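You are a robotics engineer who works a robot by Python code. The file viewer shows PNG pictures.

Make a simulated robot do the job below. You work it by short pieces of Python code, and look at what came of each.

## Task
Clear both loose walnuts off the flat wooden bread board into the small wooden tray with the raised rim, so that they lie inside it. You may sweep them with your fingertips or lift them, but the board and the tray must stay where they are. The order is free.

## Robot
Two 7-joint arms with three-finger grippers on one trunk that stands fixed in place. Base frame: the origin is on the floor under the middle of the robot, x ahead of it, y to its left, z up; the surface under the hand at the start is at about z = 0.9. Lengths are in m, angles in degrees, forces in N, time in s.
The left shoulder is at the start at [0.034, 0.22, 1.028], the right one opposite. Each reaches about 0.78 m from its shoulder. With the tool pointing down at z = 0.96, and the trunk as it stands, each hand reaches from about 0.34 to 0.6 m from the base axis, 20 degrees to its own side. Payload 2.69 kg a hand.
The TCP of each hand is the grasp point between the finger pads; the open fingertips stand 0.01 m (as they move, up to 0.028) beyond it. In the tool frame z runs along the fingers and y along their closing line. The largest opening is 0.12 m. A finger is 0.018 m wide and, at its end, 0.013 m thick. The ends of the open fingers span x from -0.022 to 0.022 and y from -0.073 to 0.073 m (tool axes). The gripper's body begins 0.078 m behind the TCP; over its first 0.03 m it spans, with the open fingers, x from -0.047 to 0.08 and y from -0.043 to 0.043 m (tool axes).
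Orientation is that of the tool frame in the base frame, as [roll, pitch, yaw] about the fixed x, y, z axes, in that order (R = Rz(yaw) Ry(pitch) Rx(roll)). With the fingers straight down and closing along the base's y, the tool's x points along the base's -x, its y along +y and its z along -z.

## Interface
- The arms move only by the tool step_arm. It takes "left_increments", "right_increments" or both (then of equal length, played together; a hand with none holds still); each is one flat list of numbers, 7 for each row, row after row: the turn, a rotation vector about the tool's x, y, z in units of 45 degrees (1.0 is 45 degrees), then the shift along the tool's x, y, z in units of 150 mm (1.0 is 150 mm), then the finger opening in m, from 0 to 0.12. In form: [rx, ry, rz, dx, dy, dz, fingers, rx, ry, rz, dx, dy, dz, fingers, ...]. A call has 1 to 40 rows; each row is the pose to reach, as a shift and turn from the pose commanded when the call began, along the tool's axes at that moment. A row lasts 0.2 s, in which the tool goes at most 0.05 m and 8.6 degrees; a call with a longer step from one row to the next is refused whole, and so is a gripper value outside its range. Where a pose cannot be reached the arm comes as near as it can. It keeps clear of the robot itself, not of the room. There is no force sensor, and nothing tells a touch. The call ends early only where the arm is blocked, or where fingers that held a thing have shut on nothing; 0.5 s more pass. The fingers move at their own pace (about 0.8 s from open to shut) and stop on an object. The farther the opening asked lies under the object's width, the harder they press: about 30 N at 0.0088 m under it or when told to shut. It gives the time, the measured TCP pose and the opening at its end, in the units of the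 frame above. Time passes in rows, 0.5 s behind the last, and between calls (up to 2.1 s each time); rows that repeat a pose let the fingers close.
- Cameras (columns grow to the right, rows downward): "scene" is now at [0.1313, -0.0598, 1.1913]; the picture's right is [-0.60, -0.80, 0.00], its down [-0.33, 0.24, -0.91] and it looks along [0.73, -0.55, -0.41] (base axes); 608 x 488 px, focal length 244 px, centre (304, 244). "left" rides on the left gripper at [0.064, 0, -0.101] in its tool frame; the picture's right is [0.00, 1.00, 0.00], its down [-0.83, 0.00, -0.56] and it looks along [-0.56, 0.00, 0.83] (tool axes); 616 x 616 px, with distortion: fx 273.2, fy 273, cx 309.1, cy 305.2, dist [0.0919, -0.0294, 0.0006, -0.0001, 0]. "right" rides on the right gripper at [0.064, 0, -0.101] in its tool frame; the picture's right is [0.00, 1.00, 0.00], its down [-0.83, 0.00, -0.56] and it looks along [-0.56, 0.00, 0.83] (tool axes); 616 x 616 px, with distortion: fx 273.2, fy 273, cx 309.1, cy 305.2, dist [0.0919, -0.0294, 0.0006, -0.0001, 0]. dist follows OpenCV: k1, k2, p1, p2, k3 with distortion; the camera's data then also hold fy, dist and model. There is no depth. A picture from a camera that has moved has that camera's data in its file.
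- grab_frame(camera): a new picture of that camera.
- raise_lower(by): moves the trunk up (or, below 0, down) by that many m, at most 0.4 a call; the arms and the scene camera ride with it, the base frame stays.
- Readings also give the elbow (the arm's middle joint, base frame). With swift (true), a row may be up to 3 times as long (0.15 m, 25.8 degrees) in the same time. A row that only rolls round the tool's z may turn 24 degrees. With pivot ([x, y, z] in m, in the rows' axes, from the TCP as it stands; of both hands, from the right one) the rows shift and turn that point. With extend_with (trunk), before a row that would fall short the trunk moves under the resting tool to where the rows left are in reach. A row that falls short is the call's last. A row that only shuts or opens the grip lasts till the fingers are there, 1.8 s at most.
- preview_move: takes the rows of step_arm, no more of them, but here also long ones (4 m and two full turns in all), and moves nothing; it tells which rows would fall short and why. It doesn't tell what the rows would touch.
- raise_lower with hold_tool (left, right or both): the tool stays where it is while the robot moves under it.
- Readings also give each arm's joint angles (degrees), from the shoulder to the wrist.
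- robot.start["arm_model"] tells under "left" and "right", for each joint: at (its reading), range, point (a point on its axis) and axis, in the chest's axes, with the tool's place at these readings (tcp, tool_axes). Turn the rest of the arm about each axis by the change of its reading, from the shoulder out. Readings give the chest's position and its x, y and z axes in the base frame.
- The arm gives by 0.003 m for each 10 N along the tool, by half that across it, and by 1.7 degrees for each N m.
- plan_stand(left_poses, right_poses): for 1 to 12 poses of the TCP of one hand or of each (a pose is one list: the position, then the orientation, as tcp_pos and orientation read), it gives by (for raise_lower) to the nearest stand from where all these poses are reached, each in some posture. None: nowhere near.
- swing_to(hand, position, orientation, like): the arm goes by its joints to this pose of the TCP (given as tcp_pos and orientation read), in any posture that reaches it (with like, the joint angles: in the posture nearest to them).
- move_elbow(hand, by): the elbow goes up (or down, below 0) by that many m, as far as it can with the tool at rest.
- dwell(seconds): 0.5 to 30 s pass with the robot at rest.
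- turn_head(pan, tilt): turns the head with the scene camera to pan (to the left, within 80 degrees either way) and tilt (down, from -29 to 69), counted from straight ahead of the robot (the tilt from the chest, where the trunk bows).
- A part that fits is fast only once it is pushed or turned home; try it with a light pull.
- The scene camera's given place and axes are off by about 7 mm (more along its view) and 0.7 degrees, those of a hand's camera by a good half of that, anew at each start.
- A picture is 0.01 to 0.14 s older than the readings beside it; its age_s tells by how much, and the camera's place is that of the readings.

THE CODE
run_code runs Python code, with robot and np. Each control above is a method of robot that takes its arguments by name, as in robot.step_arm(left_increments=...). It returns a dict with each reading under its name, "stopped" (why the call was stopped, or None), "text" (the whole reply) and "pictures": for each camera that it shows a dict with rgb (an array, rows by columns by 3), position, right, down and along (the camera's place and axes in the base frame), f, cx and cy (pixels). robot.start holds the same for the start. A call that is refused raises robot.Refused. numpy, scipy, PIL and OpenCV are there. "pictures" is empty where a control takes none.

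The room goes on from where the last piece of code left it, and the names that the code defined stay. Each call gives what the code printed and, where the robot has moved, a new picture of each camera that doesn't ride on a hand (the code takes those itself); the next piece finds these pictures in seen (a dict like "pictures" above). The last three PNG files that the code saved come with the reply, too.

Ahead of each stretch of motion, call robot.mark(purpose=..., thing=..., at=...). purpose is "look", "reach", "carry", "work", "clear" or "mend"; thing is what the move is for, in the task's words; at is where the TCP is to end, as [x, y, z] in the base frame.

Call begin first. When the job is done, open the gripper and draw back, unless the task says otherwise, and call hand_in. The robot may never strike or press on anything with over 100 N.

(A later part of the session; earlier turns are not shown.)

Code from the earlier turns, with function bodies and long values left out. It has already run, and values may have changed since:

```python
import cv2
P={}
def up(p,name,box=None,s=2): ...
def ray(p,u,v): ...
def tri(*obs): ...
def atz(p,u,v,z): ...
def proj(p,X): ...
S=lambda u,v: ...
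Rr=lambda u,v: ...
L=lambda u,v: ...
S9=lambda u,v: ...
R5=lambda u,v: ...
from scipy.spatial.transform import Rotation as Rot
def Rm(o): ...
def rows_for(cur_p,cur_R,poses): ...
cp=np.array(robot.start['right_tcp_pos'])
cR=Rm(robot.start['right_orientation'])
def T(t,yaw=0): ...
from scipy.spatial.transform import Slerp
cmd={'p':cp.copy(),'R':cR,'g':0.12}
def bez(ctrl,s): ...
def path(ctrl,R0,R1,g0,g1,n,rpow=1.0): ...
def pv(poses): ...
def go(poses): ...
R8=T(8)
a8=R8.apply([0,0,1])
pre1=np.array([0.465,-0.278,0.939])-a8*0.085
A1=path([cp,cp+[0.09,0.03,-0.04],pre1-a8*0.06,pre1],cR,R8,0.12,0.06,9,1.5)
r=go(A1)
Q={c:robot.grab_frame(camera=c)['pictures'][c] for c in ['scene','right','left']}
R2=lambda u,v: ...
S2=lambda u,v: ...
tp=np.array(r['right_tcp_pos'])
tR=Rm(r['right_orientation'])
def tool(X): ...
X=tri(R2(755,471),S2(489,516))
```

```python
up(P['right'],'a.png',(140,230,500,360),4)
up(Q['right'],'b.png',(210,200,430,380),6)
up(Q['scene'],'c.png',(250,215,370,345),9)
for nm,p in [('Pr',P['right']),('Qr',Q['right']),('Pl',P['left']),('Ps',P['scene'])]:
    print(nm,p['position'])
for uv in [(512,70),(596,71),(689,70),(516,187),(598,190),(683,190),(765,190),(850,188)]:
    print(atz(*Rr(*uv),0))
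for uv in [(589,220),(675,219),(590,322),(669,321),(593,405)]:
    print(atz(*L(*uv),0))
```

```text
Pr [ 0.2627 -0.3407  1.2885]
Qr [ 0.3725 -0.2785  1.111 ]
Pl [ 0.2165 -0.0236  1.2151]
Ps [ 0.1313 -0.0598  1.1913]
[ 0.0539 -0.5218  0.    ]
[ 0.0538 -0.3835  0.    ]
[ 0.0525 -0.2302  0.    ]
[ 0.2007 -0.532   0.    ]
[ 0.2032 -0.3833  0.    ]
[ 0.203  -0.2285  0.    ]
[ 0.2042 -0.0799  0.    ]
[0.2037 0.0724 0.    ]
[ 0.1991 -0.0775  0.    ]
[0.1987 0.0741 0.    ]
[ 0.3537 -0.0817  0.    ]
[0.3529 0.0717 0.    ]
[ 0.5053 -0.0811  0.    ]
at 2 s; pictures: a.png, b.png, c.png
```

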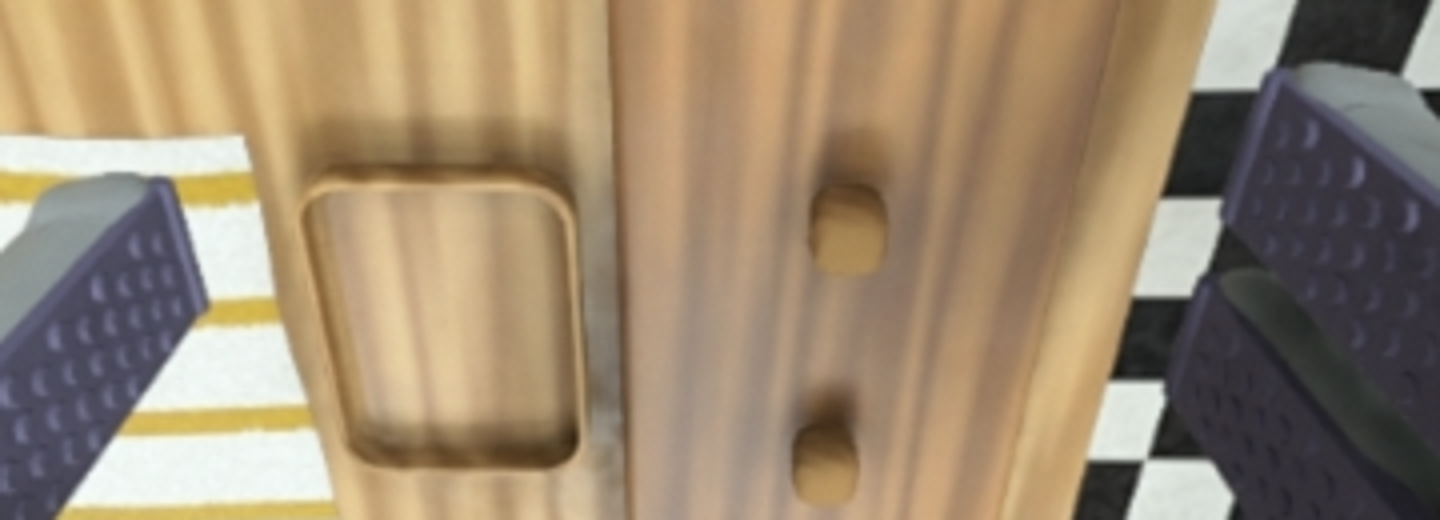

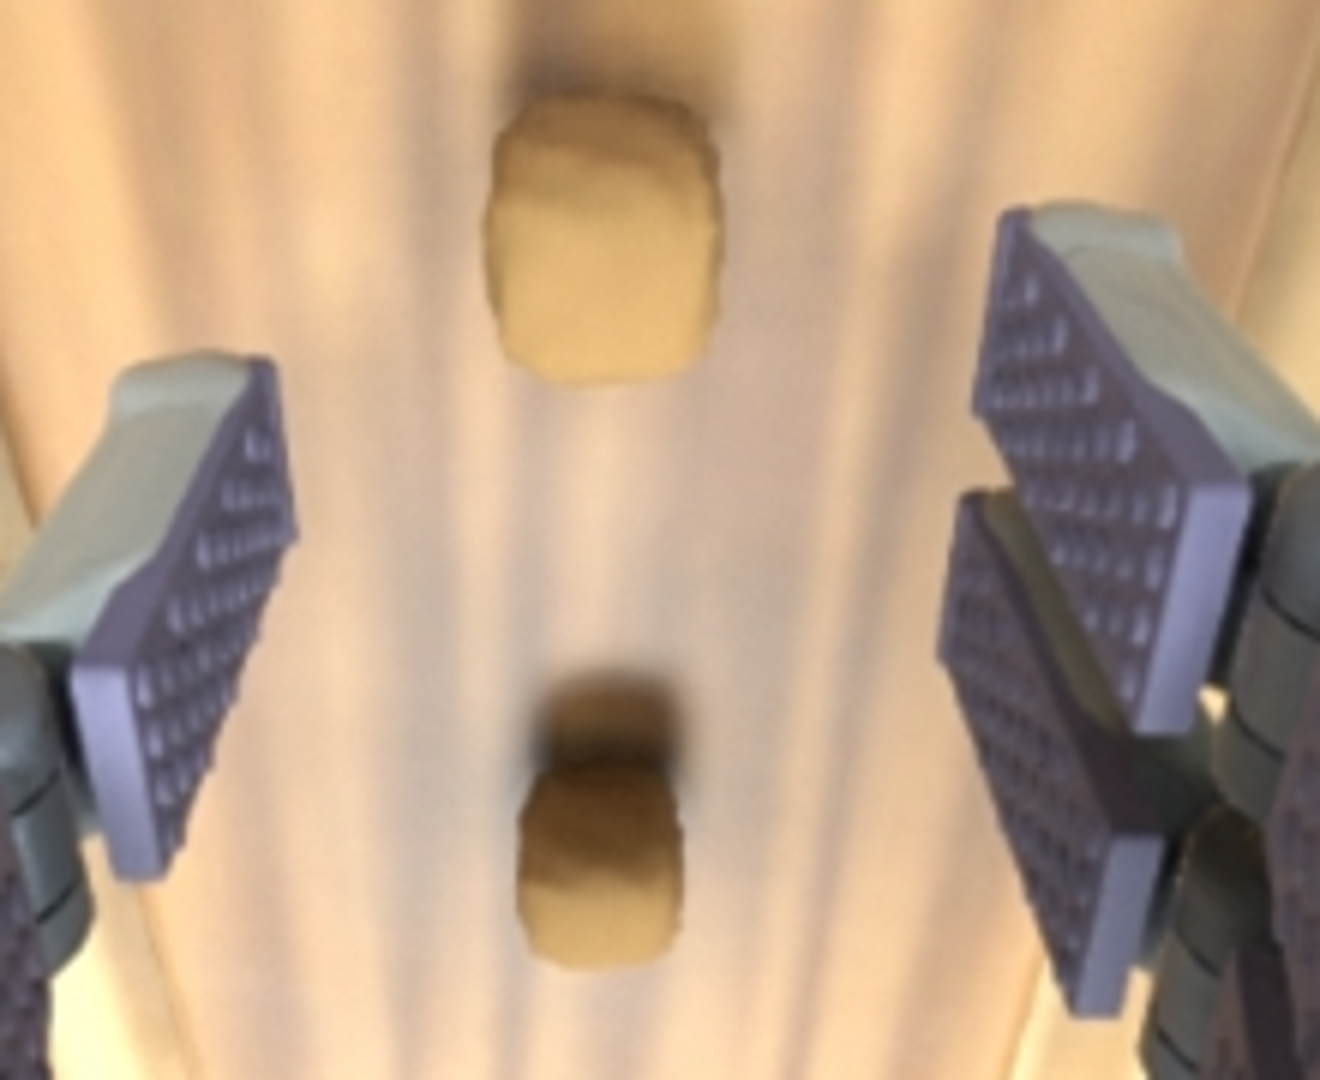

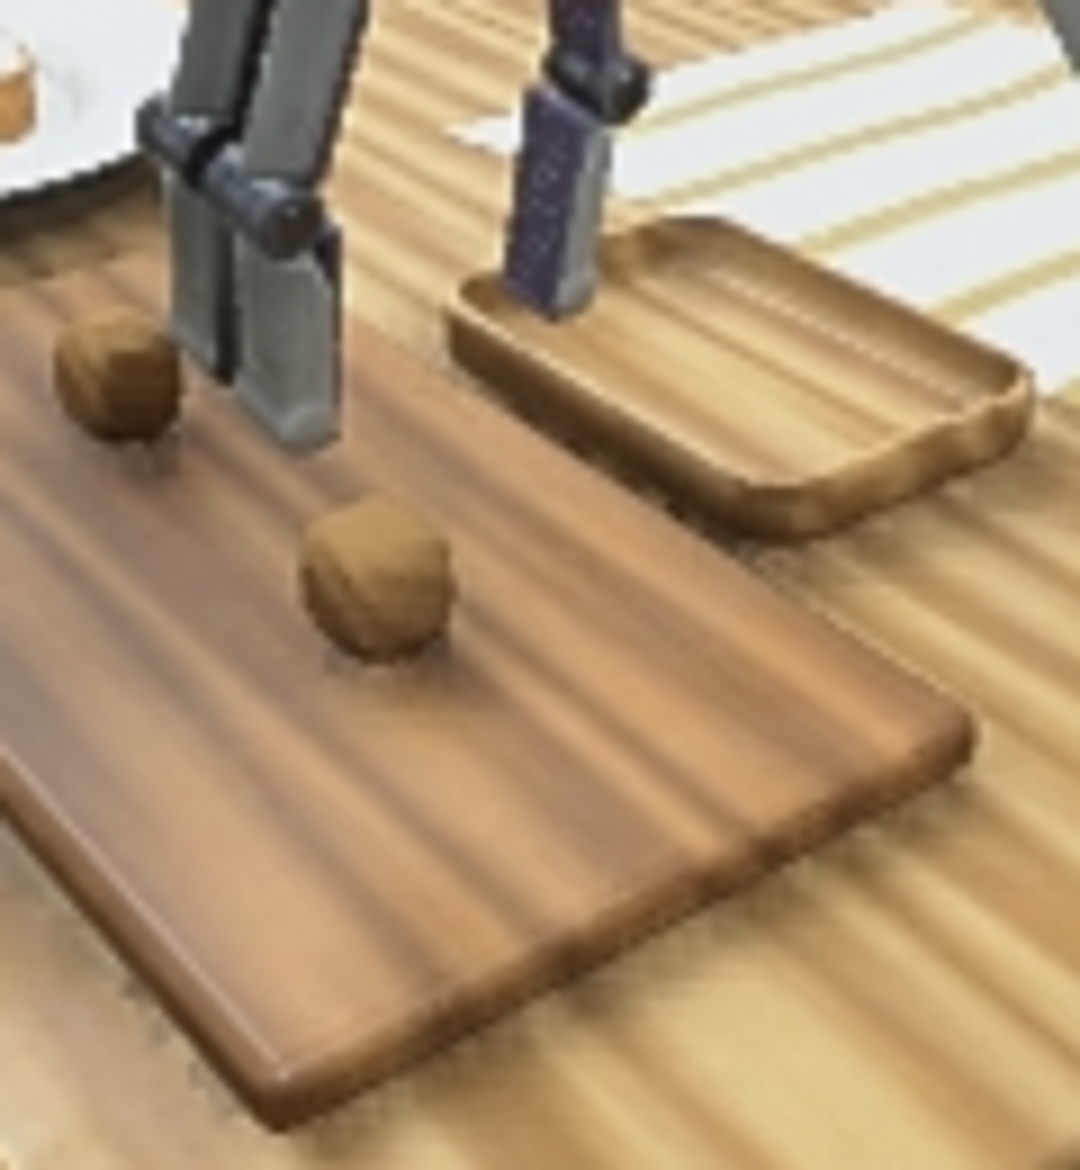

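```python
from scipy.optimize import least_squares
shots={'Pr':P['right'],'Qr':Q['right'],'Pl':P['left'],'Ps':P['scene'],'Qs':Q['scene']}
camof={'Pr':0,'Qr':0,'Pl':1,'Ps':2,'Qs':2}
floor=[]
for nm,p in shots.items():
    g=cv2.cvtColor(p['rgb'],cv2.COLOR_RGB2GRAY);H,W=g.shape
    for i in range(-3,12):
        for j in range(-14,8):
            X=np.array([0.202+i*0.152,-0.079+j*0.152,0]);d=X-p['position']
            if d@p['along']/np.linalg.norm(d)<0.6: continue
            uv=proj(p,X)
            if not(10<uv[0]<W-10 and 10<uv[1]<H-10): continue
            vals=[];ok=True
            for dx,dy in [(1,1),(1,-1),(-1,-1),(-1,1)]:
                q=proj(p,X+[dx*.05,dy*.05,0]).round().astype(int)
                if not(0<=q[0]<W and 0<=q[1]<H): ok=False;break
                c=p['rgb'][q[1],q[0]].astype(int);vals.append(c.mean())
                if c.max()-c.min()>28: ok=False
            if not ok: continue
            v=np.array(vals)
            if not(min(v[0],v[2])-max(v[1],v[3])>90 or min(v[1],v[3])-max(v[0],v[2])>90): continue
            c=cv2.cornerSubPix(g,np.array([[uv]],np.float32),(5,5),(-1,-1),(3,50,0.001))[0,0]
            if 0<np.linalg.norm(c-uv)<5 and np.linalg.norm(c-uv)>1e-3: floor.append((nm,i,j,c))
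from collections import Counter;print(Counter(f[0] for f in floor))
def px(x0,y0,s): return lambda u,v:np.array([x0+u/s-.5,y0+v/s-.5])
a_=px(140,230,4);b_=px(210,200,6);c_=px(250,215,9);h2=px(0,0,2);r5=px(200,200,5);s9=px(240,225,9);l4=px(0,220,4)
pts={'w1':[('Pr',a_(848,231)),('Qr',b_(604,241)),('Ps',s9(466,489)),('Qs',c_(378,580))],
'w2':[('Pr',a_(826,465)),('Qr',b_(600,866)),('Ps',s9(208,284)),('Qs',c_(118,376)),('Pl',l4(594,721))],
'NL':[('Pr',r5(1101,94)),('Qr',h2(947,110)),('Qs',c_(277,1085))],
'NR':[('Pr',r5(469,97)),('Qr',h2(300,110)),('Qs',c_(962,715)),('Pl',l4(88,210))],
'FL':[('Pr',r5(930,886)),('Qr',h2(753,765)),('Pl',l4(878,818))],
'FR':[('Pr',r5(492,882)),('Qr',h2(484,764))],
'tw1':[('Pr',a_(243,136)),('Ps',s9(1222,346))],
'tw2':[('Pr',r5(197,952)),('Ps',s9(536,40)),('Qr',h2(326,796))]}
names=list(pts);X0=np.array([tri(*[(shots[n],*uv) for n,uv in pts[k]])[0] for k in names])
tp0=np.array(robot.start['right_tcp_pos']);tR0=Rm(robot.start['right_orientation'])
def toolcam(p):  # tool pose implied by the camera's data
    C=np.array([p['right'],p['down'],p['along']]).T
    Ct=np.array([[0,1,0],[-.83,0,-.5578],[-.5578,0,.83]]).T
    R=Rot.from_matrix(C@np.linalg.inv(Ct));return p['position']-R.apply([0.064,0,-0.101]),R
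print(toolcam(P['right'])[0],tp0,toolcam(Q['right'])[0],tp)
def corr(p,e):
    C=np.array([p['right'],p['down'],p['along']]).T;C2=C@Rot.from_rotvec(e[3:]).as_matrix()
    q=dict(p);q.update(position=p['position']+C@e[:3],right=C2[:,0],down=C2[:,1],along=C2[:,2]);return q
def res(x,verbose=False):
    E=x[:18].reshape(3,6);N=x[18:48].reshape(5,6);gx,gy,s,yaw=x[48:52];zt,xo,hw,dy,z0=x[52:57];Xs=x[57:].reshape(-1,3)
    cs={n:corr(p,E[camof[n]]+N[k]) for k,(n,p) in enumerate(shots.items())}
    out=list((E/np.array([[.003]*3+[.006]*3]*2+[[.005,.005,.008]+[.01]*3])).ravel())+list((N/np.array([.001]*3+[.002]*3)).ravel())
    fl=[]
    for n,i,j,c in floor:
        X=np.array([gx+s*(i*np.cos(yaw)-j*np.sin(yaw)),gy+s*(i*np.sin(yaw)+j*np.cos(yaw)),0]);fl+=list((proj(cs[n],X)-c)/.5)
    pp=[]
    for k,X in zip(names,Xs):
        for n,uv in pts[k]: pp+=list((proj(cs[n],X)-uv)/(0.5 if k[0] in 'wt' else 1.2))
    ff=[]
    for n,(t,R),w,z,obs in [('Pr',(tp0,tR0),.06,z0,[a_(170,179),a_(209,306),a_(1270,73),a_(1222,215),a_(1203,277),a_(1165,392)]),('Qr',(tp,tR),.02975,zt,[b_(273,361),b_(298,537),b_(1003,213),b_(975,410),b_(961,495),b_(938,657)]),('Qs',(tp,tR),.02975,zt,[c_(552,320),c_(503,288),c_(341,432)])]:
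        w=w+dy
        for m,uv in zip([(hw,-w),(-hw,-w),(xo+hw,w),(xo-hw,w),(-xo+hw,w),(-xo-hw,w)],obs):
            ff+=list((proj(cs[n],t+R.apply([m[0],m[1],z]))-uv)/.7)
    out+=[(zt-.025)/.004,(xo-.013)/.001,(hw-.0085)/.001,dy/.001,(z0-.01)/.001]
    if verbose: print('floor',np.std(fl),'pts',np.round(pp,1),'fing',np.round(ff,1))
    return np.array(out+fl+pp+ff)
x0=np.r_[np.zeros(48),0.202,-0.079,.152,0,.025,.013,.0085,0,.01,X0.ravel()]
sol=least_squares(res,x0,loss='soft_l1',x_scale=0.003,max_nfev=40);x=sol.x;res(x,True)
print(x[:18].reshape(3,6).round(4));print(x[18:48].reshape(5,6).round(4));print(x[48:57].round(4))
for k,X in zip(names,x[57:].reshape(-1,3)): print(k,X.round(4))
```

```text
Counter({'Pl': 85, 'Pr': 44, 'Qr': 17, 'Ps': 16, 'Qs': 9})
[ 0.3267309  -0.34076448  1.18751961] [ 0.3276 -0.3407  1.1895] [ 0.45003629 -0.27828333  1.0199776 ] [ 0.4521 -0.2781  1.0219]
floor 0.47142373942364024 pts [-0.4  0.   0.2 -0.1  0.  -0.1 -0.1 -0.1 -0.7  0.1  0.6 -0.   0.1 -0.
  0.5 -0.3  0.2 -0.1 -0.2  0.4  0.1 -0.   0.1  0.2  0.2  0.7  0.  -0.
  0.6  1.  -0.2  0.1 -0.4 -0.1  0.2 -0.1  0.   0.2 -0.3 -0.3  0.2  0.2
  0.   0.1  0.1  0.1  0.7  0.8 -0.4  0.5 -0.6 -0.4] fing [ 0.1 -0.2 -0.4 -0.3  0.1 -0.3  0.2  0.3 -0.2  0.2  0.3 -0.1  0.5  0.2
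 -0.3  0.3 -0.2  0.  -0.4  0.  -0.1  0.1  0.  -0.4 -0.3 -0.1 -0.5 -1.3
 -0.1  0.6]
[[-0.0017  0.     -0.0038 -0.0011 -0.0047  0.0028]
 [ 0.0021  0.0013 -0.0018 -0.0014 -0.0031 -0.0009]
 [-0.0027  0.0011 -0.0058 -0.0078  0.001  -0.0056]]
[[-0.0002 -0.0005 -0.0006 -0.0001  0.0002 -0.    ]
 [-0.      0.0005  0.0002  0.     -0.0006  0.0003]
 [ 0.0002  0.0001 -0.0002 -0.0002 -0.0003 -0.0001]
 [ 0.      0.0001 -0.     -0.0001  0.     -0.0001]
 [-0.0001 -0.     -0.0001 -0.0001  0.     -0.0001]]
[ 0.2039 -0.0834  0.1522 -0.0008  0.0268  0.0129  0.0087  0.0003  0.0101]
w1 [ 0.4711 -0.2802  0.9294]
w2 [ 0.5903 -0.2802  0.93  ]
NL [ 0.3746 -0.1944  0.9104]
NR [ 0.3748 -0.3662  0.9101]
FL [ 0.6893 -0.1925  0.9107]
FR [ 0.6834 -0.368   0.9153]
tw1 [ 0.4467 -0.5138  0.8996]
tw2 [ 0.747  -0.4961  0.8991]
at 2 s; pictures: none, as the robot has not moved
```

```python
E=x[:18].reshape(3,6);N=x[18:48].reshape(5,6)
cs={n:corr(p,E[camof[n]]+N[k]) for k,(n,p) in enumerate(shots.items())}
for nm,a,b in [('NL',(860,402),(400,390)),('NR',(1120,290),(92,385)),('FR',(790,127),(148,725)),('FL',(540,208),(420,725))]:
    print(nm,tri((cs['Ps'],*s9(*a)),(cs['Pr'],*r5(*b))))
for uv in [(250,372),(280,737),(105,560),(422,560)]: print(atz(cs['Pr'],*r5(*uv),0.92))
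W1=np.array([0.471,-0.280,0.9294]);W2=np.array([0.5903,-0.280,0.9297])
u=np.array([0,0,1.])
for t2 in [8,10,12,15]:
    Rb=T(t2);ab=Rb.apply([0,0,1])
    G1=W1-a8*0.0205;G2=W2-ab*0.0205
    D1=np.array([0.556,-0.437,0.9225])-ab*0.0205;D2=np.array([0.497,-0.436,0.9225])-ab*0.0205
    seq=path([cmd['p'],G1],R8,R8,.06,.05,3)+path([G1,G1+u*.085,D1+u*.09,D1],R8,Rb,.05,.05,10)+path([D1,D1+u*.1,G2-ab*.1,G2],Rb,Rb,.05,.05,10)+path([G2,G2+u*.085,D2+u*.09,D2],Rb,Rb,.05,.05,10)+path([D2,D2-ab*.12],Rb,Rb,.05,.05,5)
    print(t2);pv(seq)
```

```text
NL (array([ 0.4611, -0.3902,  0.9177]), [0.0004, 0.0004])
NR (array([ 0.4583, -0.4826,  0.9213]), [0.0008, 0.0008])
FR (array([ 0.5988, -0.4897,  0.918 ]), [0.0004, 0.0004])
FL (array([ 0.5987, -0.3917,  0.9175]), [0.0003, 0.0003])
[ 0.4535 -0.4352  0.92  ]
[ 0.6025 -0.4425  0.92  ]
[ 0.5236 -0.4914  0.92  ]
[ 0.5234 -0.3868  0.92  ]
8
max step 0.0327
every row is in reach
10
max step 0.0327
every row is in reach
12
max step 0.0327
every row is in reach
15
max step 0.0327
every row is in reach
at 2 s; pictures: scene
```

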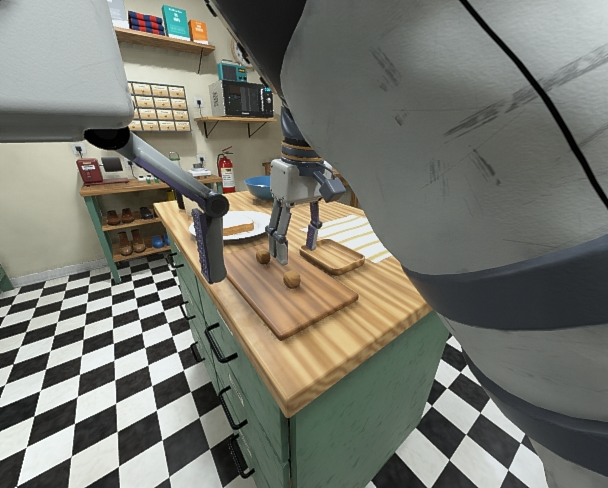

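```python
G1=W1-a8*0.0205+[0.0005,0,0]
robot.mark(purpose='reach',thing='near walnut',at=[float(v) for v in G1])
seq=path([cmd['p'],G1-a8*0.035,G1],R8,R8,.06,.052,5)+[(G1,R8,0.023)]
r=go(seq)
q=robot.grab_frame(camera='right')['pictures']['right'];up(q,'r.png',(150,130,470,450),3)
q=robot.grab_frame(camera='scene')['pictures']['scene'];up(q,'s.png',(240,215,380,345),7)
```

```text
None {'time': 4.5, 'right_tcp_pos': [0.4687, -0.2814, 0.9493], 'right_orientation': [-180.0, 7.8, -179.9], 'right_gripper_width': 0.0284, 'right_joint angles': [162.0, -20.0, -36.6, 91.7, 43.2, -63.9, -39.5], 'right_elbow': [0.2209, -0.1351, 1.2407], "right joints allow a turn about the tool's z of": [20.0, -150.0]} cmd [ 0.4686 -0.28    0.9497]
at 5 s; pictures: scene, r.png, s.png
```

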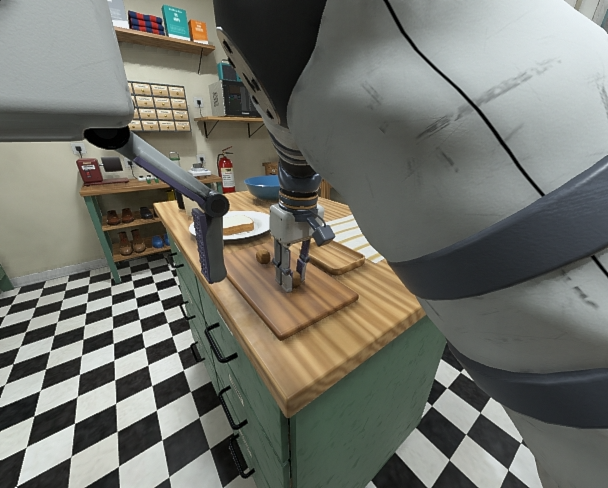

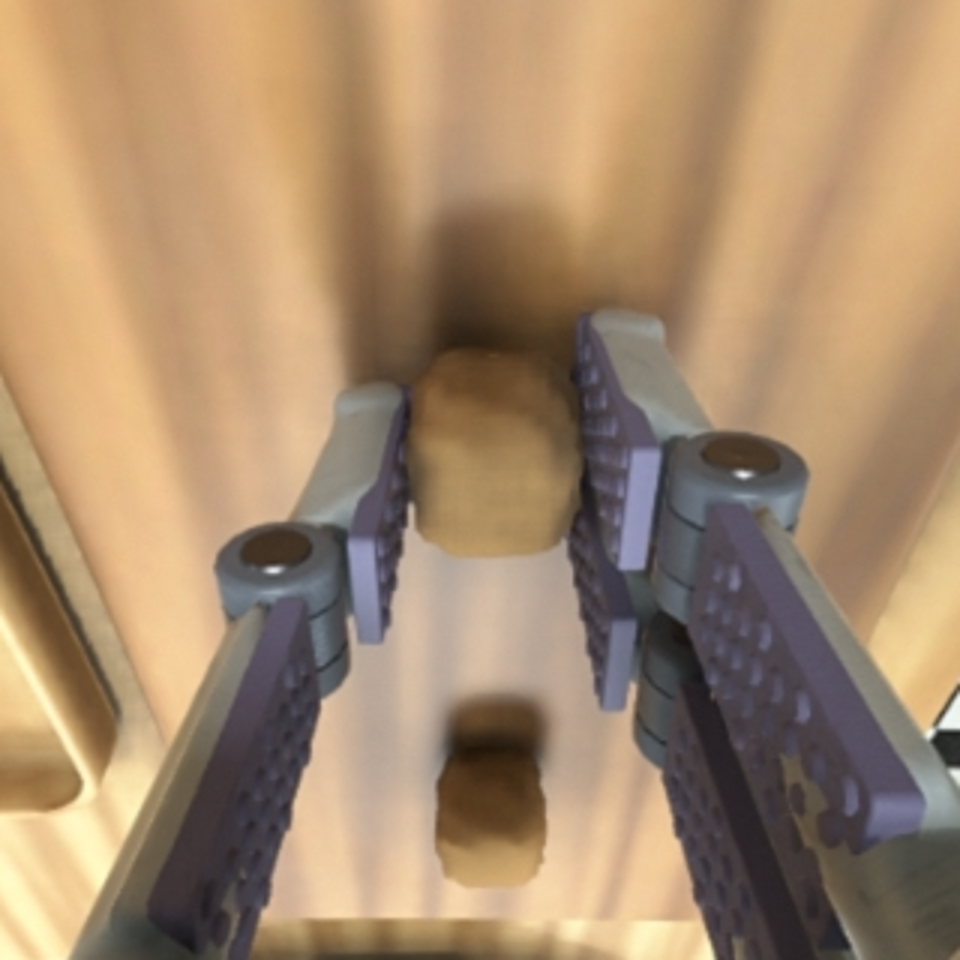

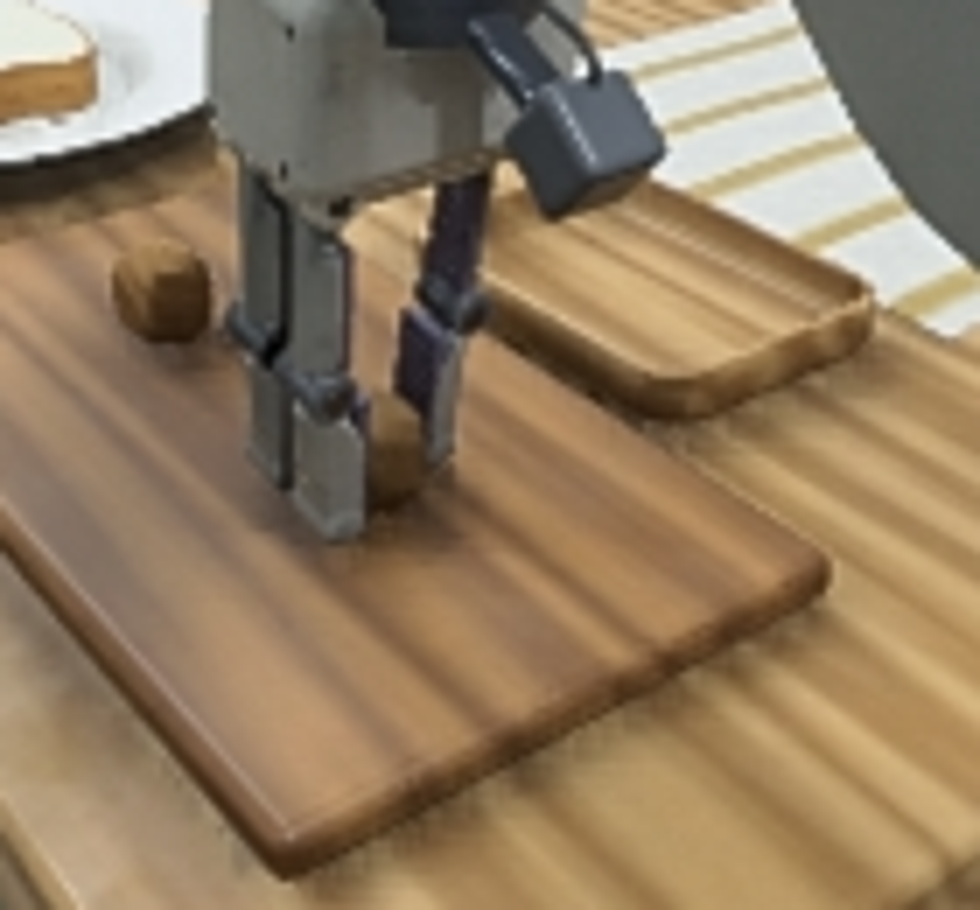

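```python
D1=np.array([0.5535,-0.439,G1[2]-0.0085])
seq=path([G1,G1+u*.07,D1+u*.08,D1],R8,R8,.023,.023,11)
if pv(seq):
    robot.mark(purpose='carry',thing='near walnut',at=[float(v) for v in D1])
    r=go(seq)
    q1=robot.grab_frame(camera='right')['pictures']['right'];up(q1,'r.png',(130,100,616,450),3)
    q=robot.grab_frame(camera='scene')['pictures']['scene'];up(q,'s.png',(240,195,380,325),7)
    print(r['chest position'])
```

```text
max step 0.0282
every row is in reach
None {'time': 7.2, 'right_tcp_pos': [0.5519, -0.4396, 0.9419], 'right_orientation': [-180.0, 7.8, -179.9], 'right_gripper_width': 0.0284, 'right_joint angles': [138.0, 12.8, -40.7, 35.2, 33.6, -81.3, -33.7], 'right_elbow': [0.2898, -0.3018, 1.1452], "right joints allow a turn about the tool's z of": [210.0, -150.0]} cmd [ 0.5535 -0.439   0.9412]
[0.0157, -0.0013, 1.0345]
at 7 s; pictures: scene, r.png, s.png
```

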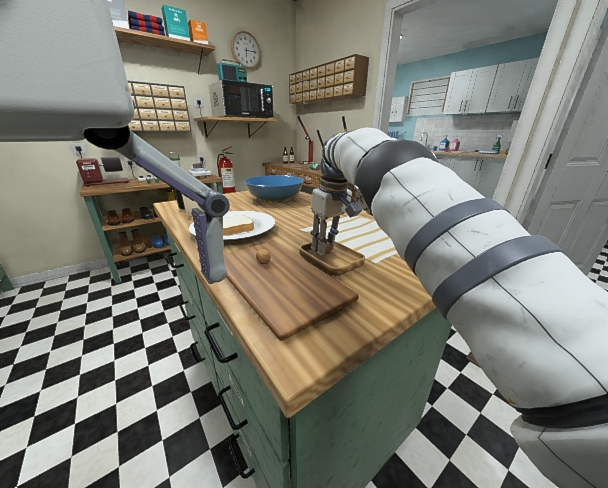

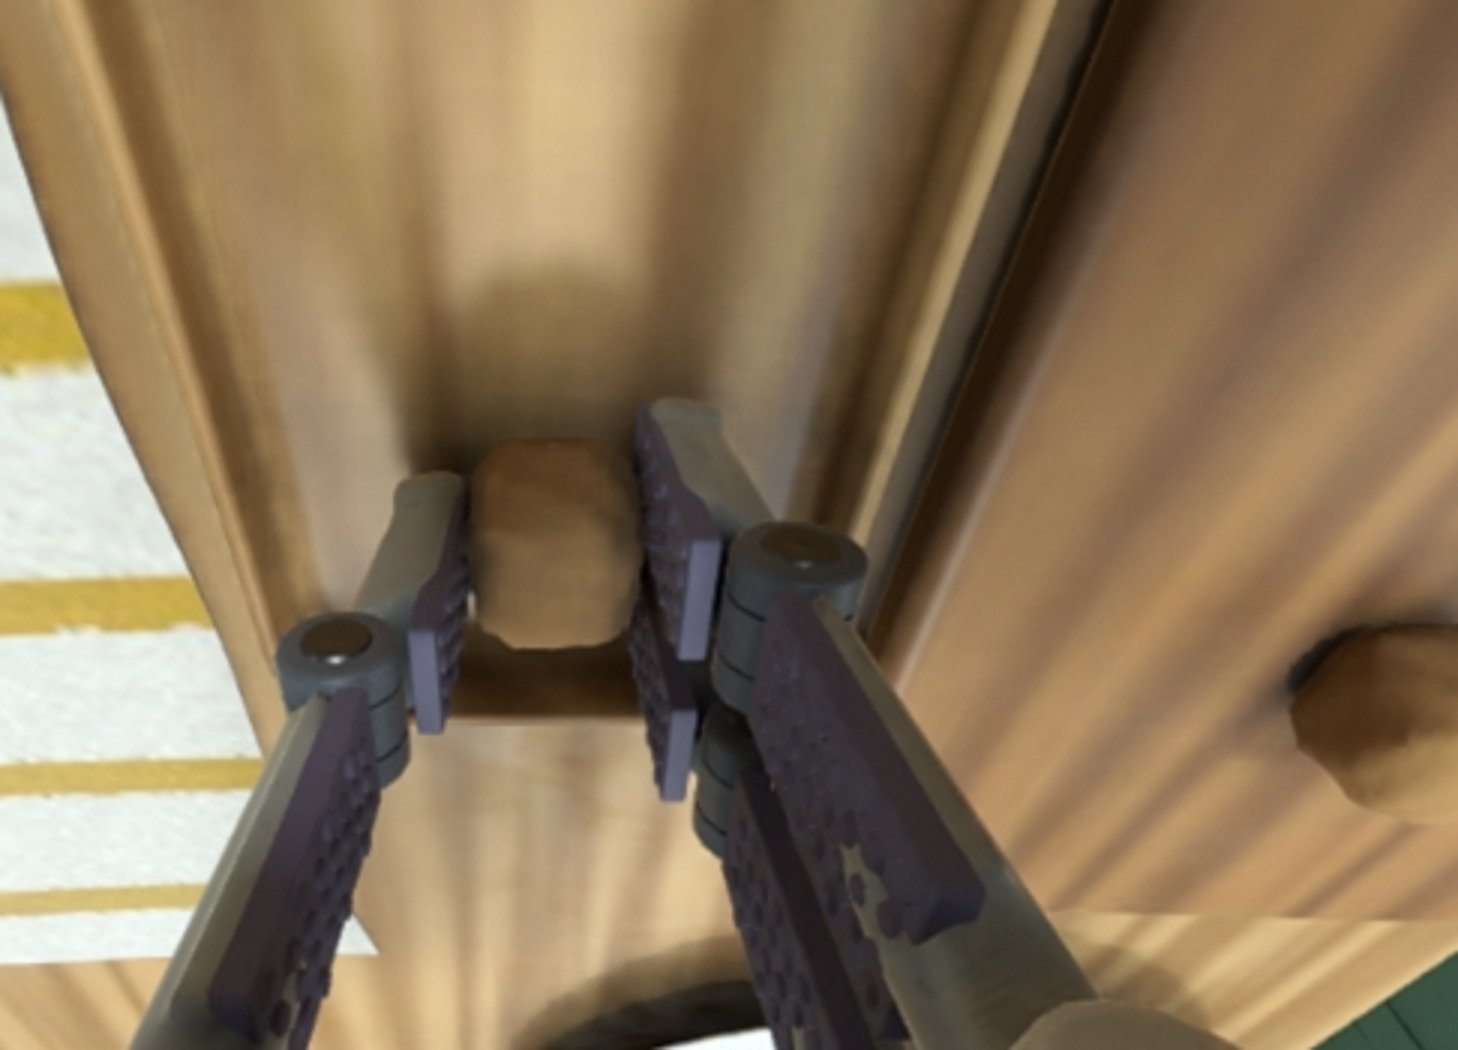

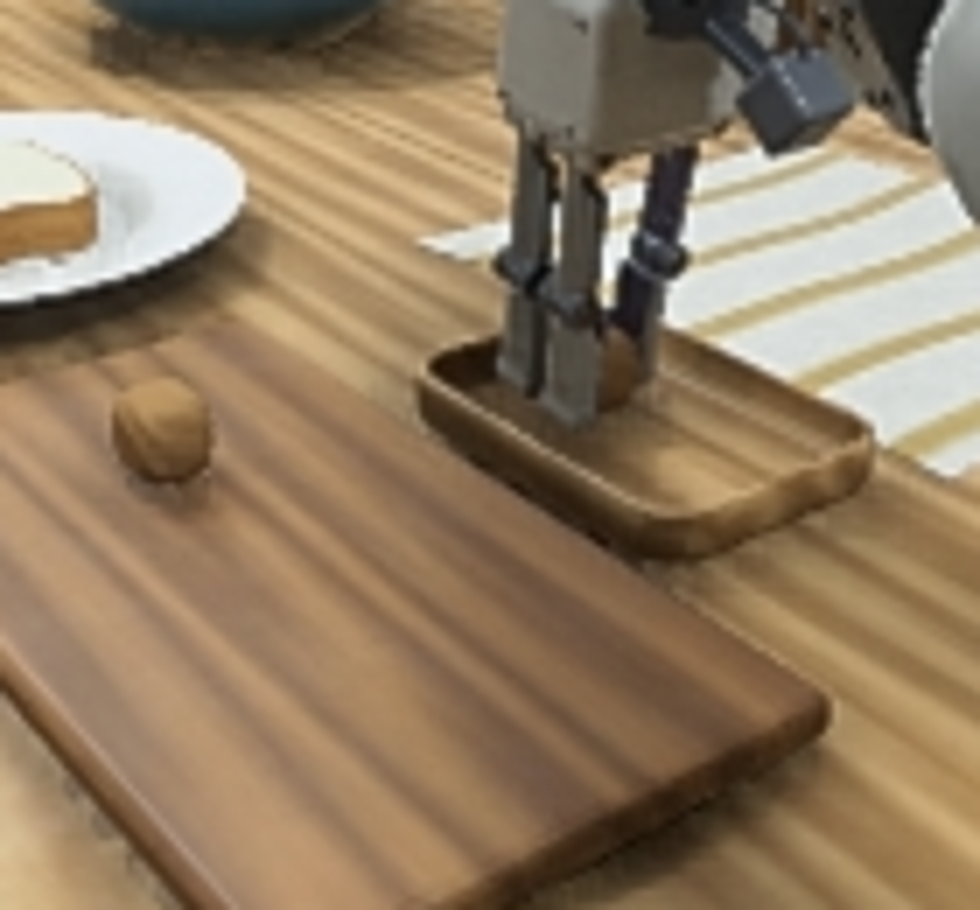

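```python
G2=W2-a8*0.0205+[0.001,0,0]
D1b=D1-u*0.0015
U1=D1+[-0.004,0.008,0.052]
s1=[(D1b,R8,0.048)]+path([D1b,D1b-a8*0.04,U1],R8,R8,.048,.048,3)
s2=path([U1,U1+[0.005,0.06,0.012],G2-a8*0.085,G2],R8,R8,.048,.054,9)+[(G2,R8,.023)]
print(np.array([p for p,_,_ in s2]).round(3))
if pv(s1+s2):
    robot.mark(purpose='clear',thing='near walnut',at=[float(v) for v in U1])
    r=go(s1)
    q2=robot.grab_frame(camera='right')['pictures']['right'];up(q2,'a.png',None,2)
    if r['stopped'] is None:
        robot.mark(purpose='reach',thing='far walnut',at=[float(v) for v in G2])
        r=go(s2)
    q3=robot.grab_frame(camera='right')['pictures']['right'];up(q3,'r.png',(0,130,470,450),3)
    q=robot.grab_frame(camera='scene')['pictures']['scene'];up(q,'s.png',(240,195,380,325),7)
```

```text
[[ 0.551 -0.42   0.996]
 [ 0.553 -0.401  1.   ]
 [ 0.557 -0.378  1.004]
 [ 0.562 -0.351  1.007]
 [ 0.569 -0.324  1.007]
 [ 0.576 -0.3    0.998]
 [ 0.583 -0.285  0.98 ]
 [ 0.587 -0.281  0.962]
 [ 0.588 -0.28   0.95 ]
 [ 0.588 -0.28   0.95 ]]
max step 0.0282
every row is in reach
None {'time': 8.6, 'right_tcp_pos': [0.5484, -0.4313, 0.9922], 'right_orientation': [-180.0, 7.8, -179.9], 'right_gripper_width': 0.0482, 'right_joint angles': [139.9, 14.2, -41.0, 26.1, 32.0, -90.4, -30.1], 'right_elbow': [0.2837, -0.31, 1.1524], "right joints allow a turn about the tool's z of": [200.0, -150.0]} cmd [ 0.5495 -0.431   0.9932]
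None {'time': 12.1, 'right_tcp_pos': [0.5887, -0.2825, 0.9488], 'right_orientation': [-179.6, 7.9, 180.0], 'right_gripper_width': 0.0283, 'right_joint angles': [138.7, -6.0, -39.2, 40.5, 38.4, -80.2, -19.3], 'right_elbow': [0.2968, -0.2083, 1.1529], "right joints allow a turn about the tool's z of": [190.0, -160.0]} cmd [ 0.5884 -0.28    0.95  ]
at 12 s; pictures: scene, a.png, r.png, s.png
```

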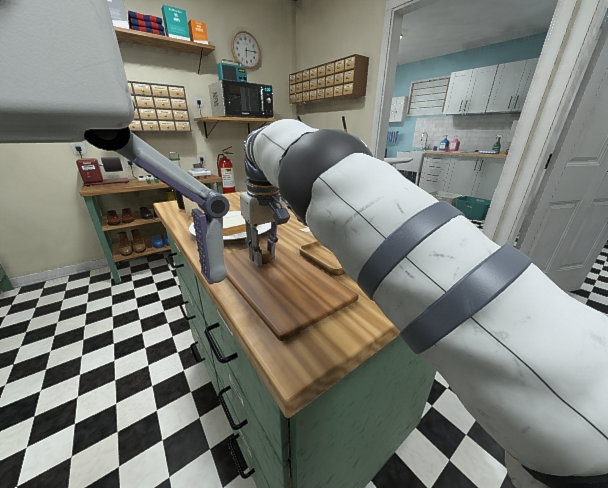

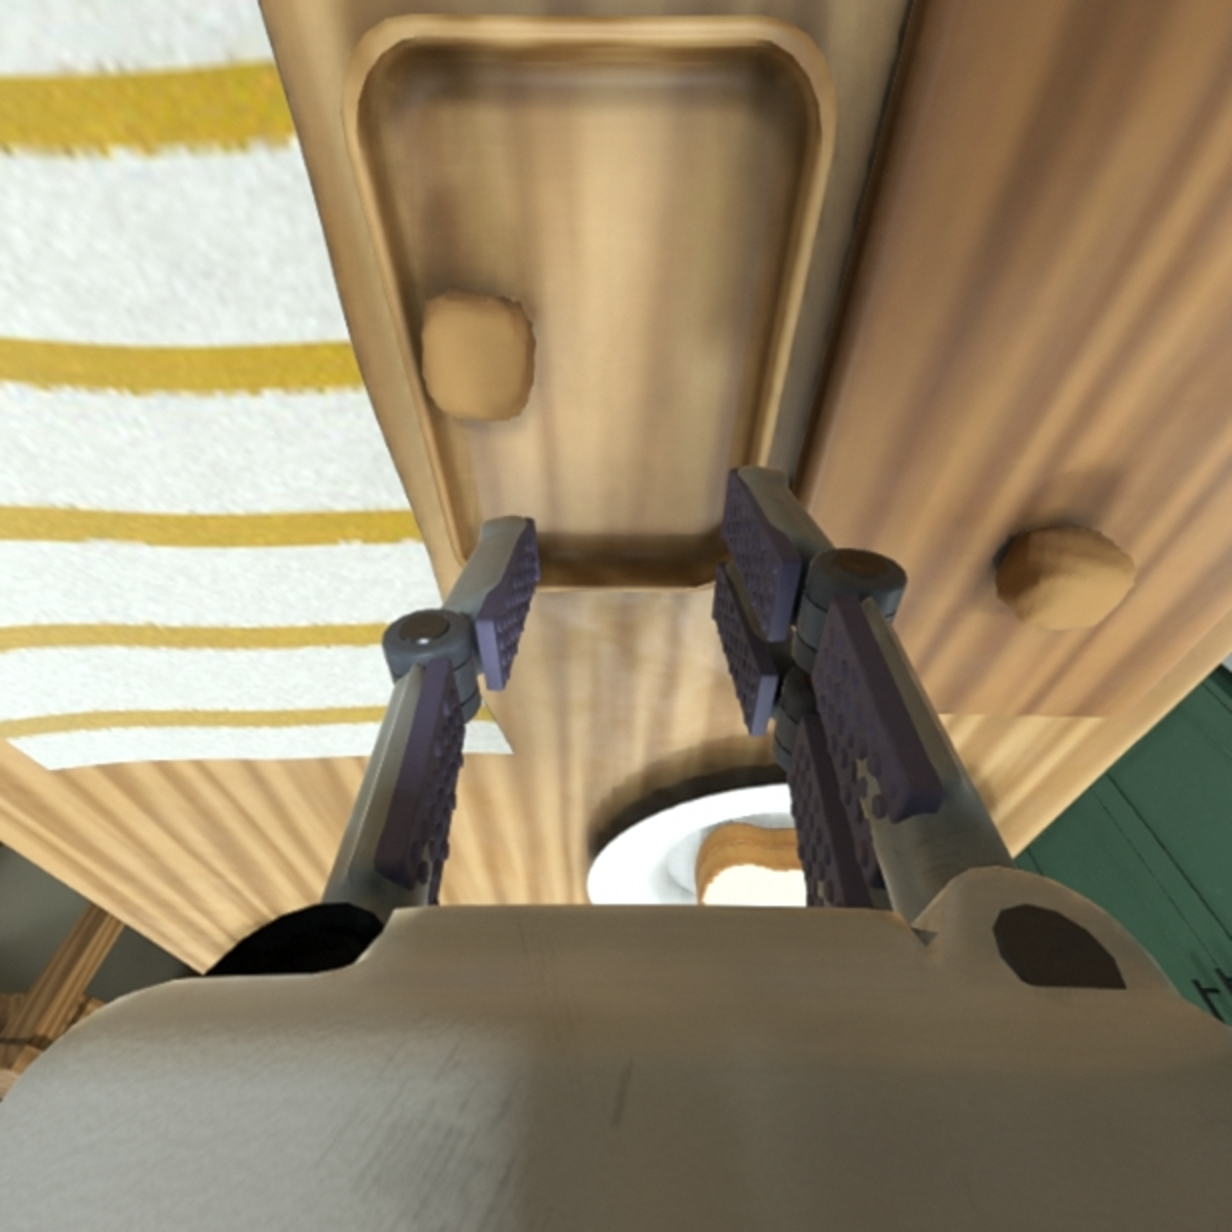

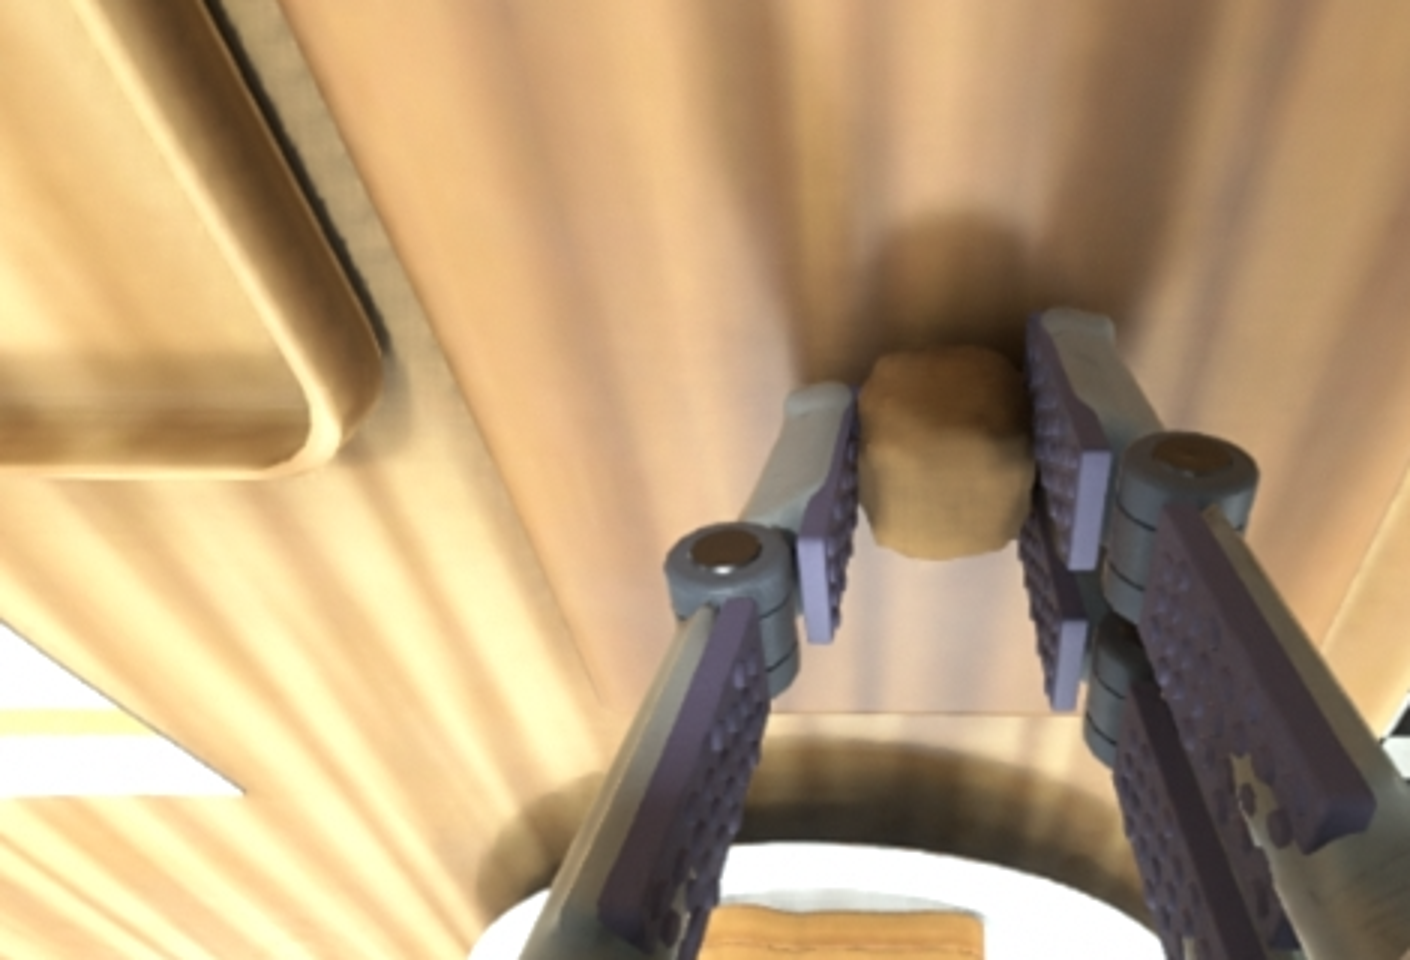

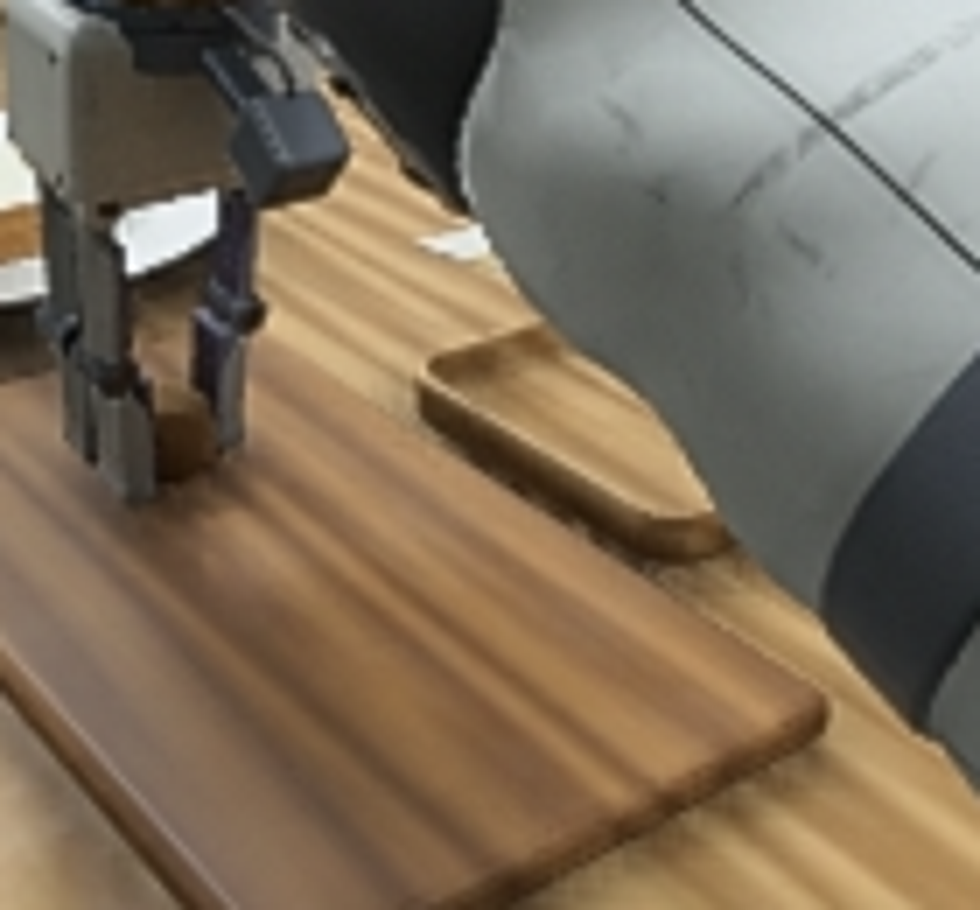

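```python
c2=corr(q2,E[0]);print('walnut 1 after release',atz(c2,*h2(478,356),0.92))
ql=robot.grab_frame(camera='left')['pictures']['left'];up(ql,'l.png',(0,280,200,460),5)
q3=robot.grab_frame(camera='right')['pictures']['right'];up(q3,'r.png',None,2)
c3=corr(q3,E[0]);cl=corr(ql,E[1])
for X in [[0.52,-0.472,0.92],[0.48,-0.47,0.92],[0.56,-0.47,.92],[0.565,-0.43,.92]]: print(X,proj(c3,X)*2,(proj(cl,X)-[0,280])*5)
```

```text
walnut 1 after release [ 0.5185 -0.4744  0.92  ]
[0.52, -0.472, 0.92] [-292.50731505  260.28412081] [-13.3116408  428.87921489]
[0.48, -0.47, 0.92] [1088.07014133  871.82827287] [-97.43458484 324.3192102 ]
[0.56, -0.47, 0.92] [-232.33639555  415.42671922] [ 75.99341778 522.30783883]
[0.565, -0.43, 0.92] [-42.75393085 434.78881322] [223.19103181 530.88476466]
at 12 s; pictures: l.png, r.png
```

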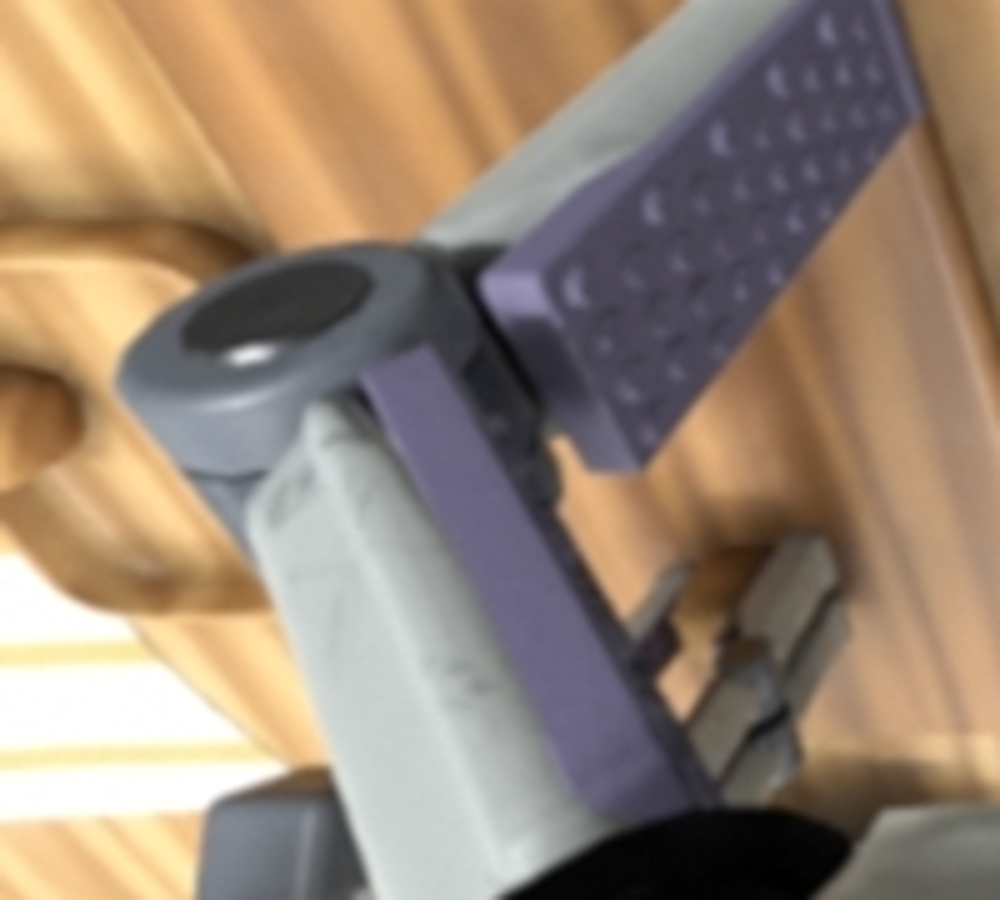

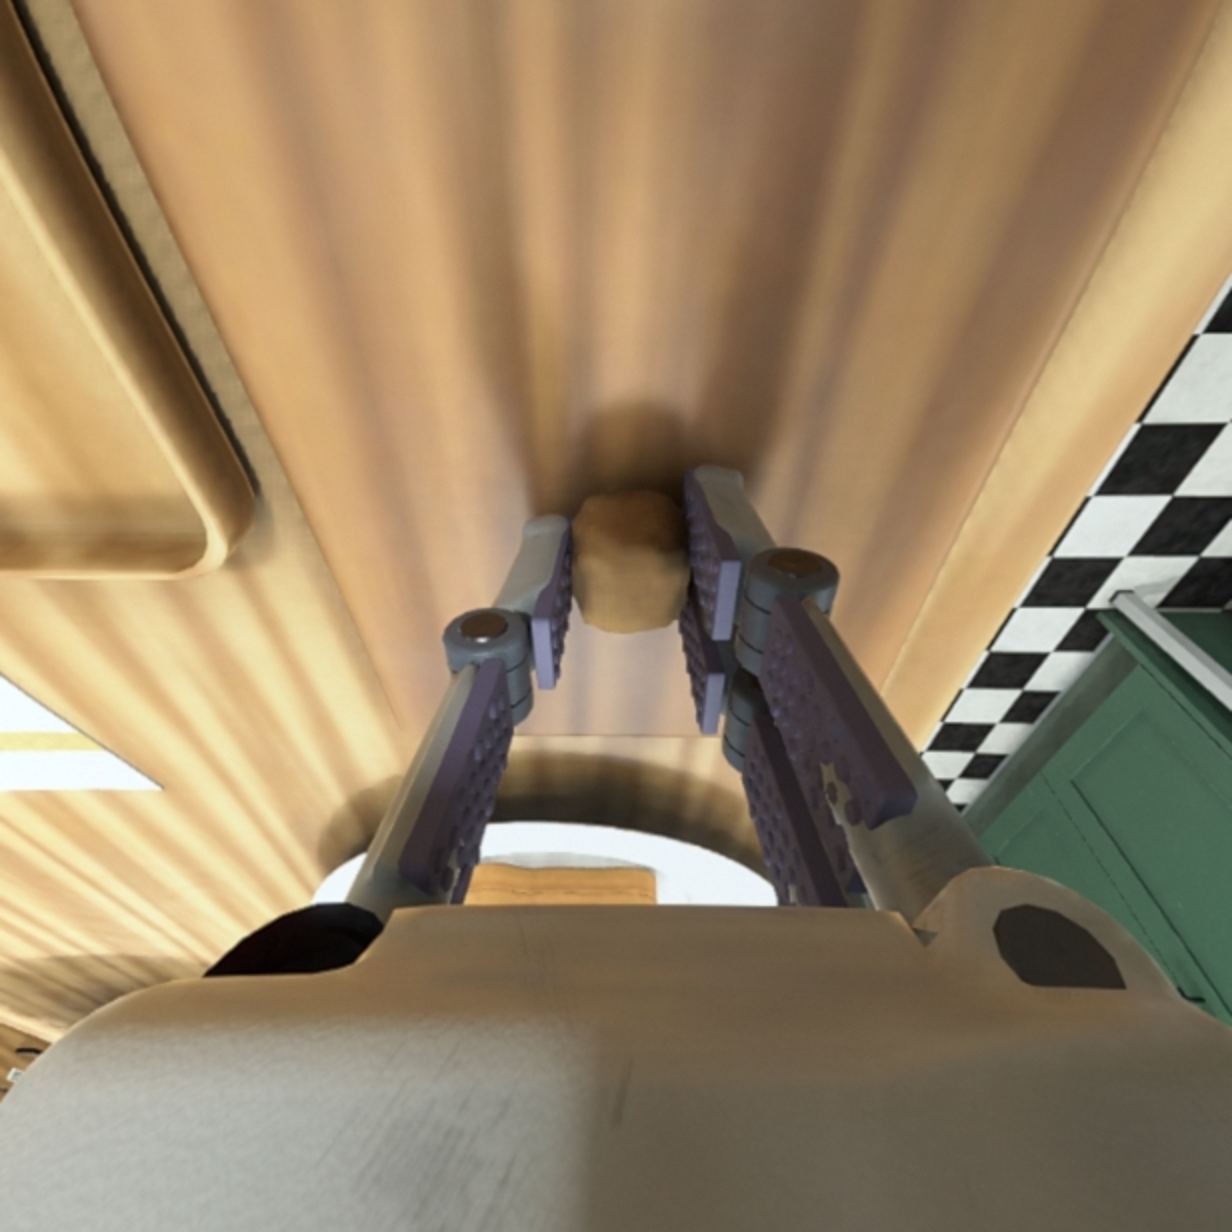

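```python
D2=np.array([0.559,-0.435,0.9398])
seq=path([G2,G2+u*.065+[-0.005,0,0],D2+u*.075+[-0.003,0,0],D2],R8,R8,.023,.023,11)
if pv(seq):
    robot.mark(purpose='carry',thing='far walnut',at=[float(v) for v in D2])
    r=go(seq)
    q1=robot.grab_frame(camera='right')['pictures']['right'];up(q1,'r.png',(100,50,516,420),3)
    q=robot.grab_frame(camera='scene')['pictures']['scene'];up(q,'s.png',(240,195,380,325),7)
```

```text
max step 0.0253
every row is in reach
None {'time': 14.8, 'right_tcp_pos': [0.5593, -0.436, 0.9377], 'right_orientation': [-179.7, 7.9, 180.0], 'right_gripper_width': 0.0283, 'right_joint angles': [136.2, 13.5, -39.4, 31.9, 32.8, -82.0, -32.0], 'right_elbow': [0.2928, -0.3067, 1.1372], "right joints allow a turn about the tool's z of": [210.0, -150.0]} cmd [ 0.559  -0.435   0.9398]
at 15 s; pictures: scene, r.png, s.png
```

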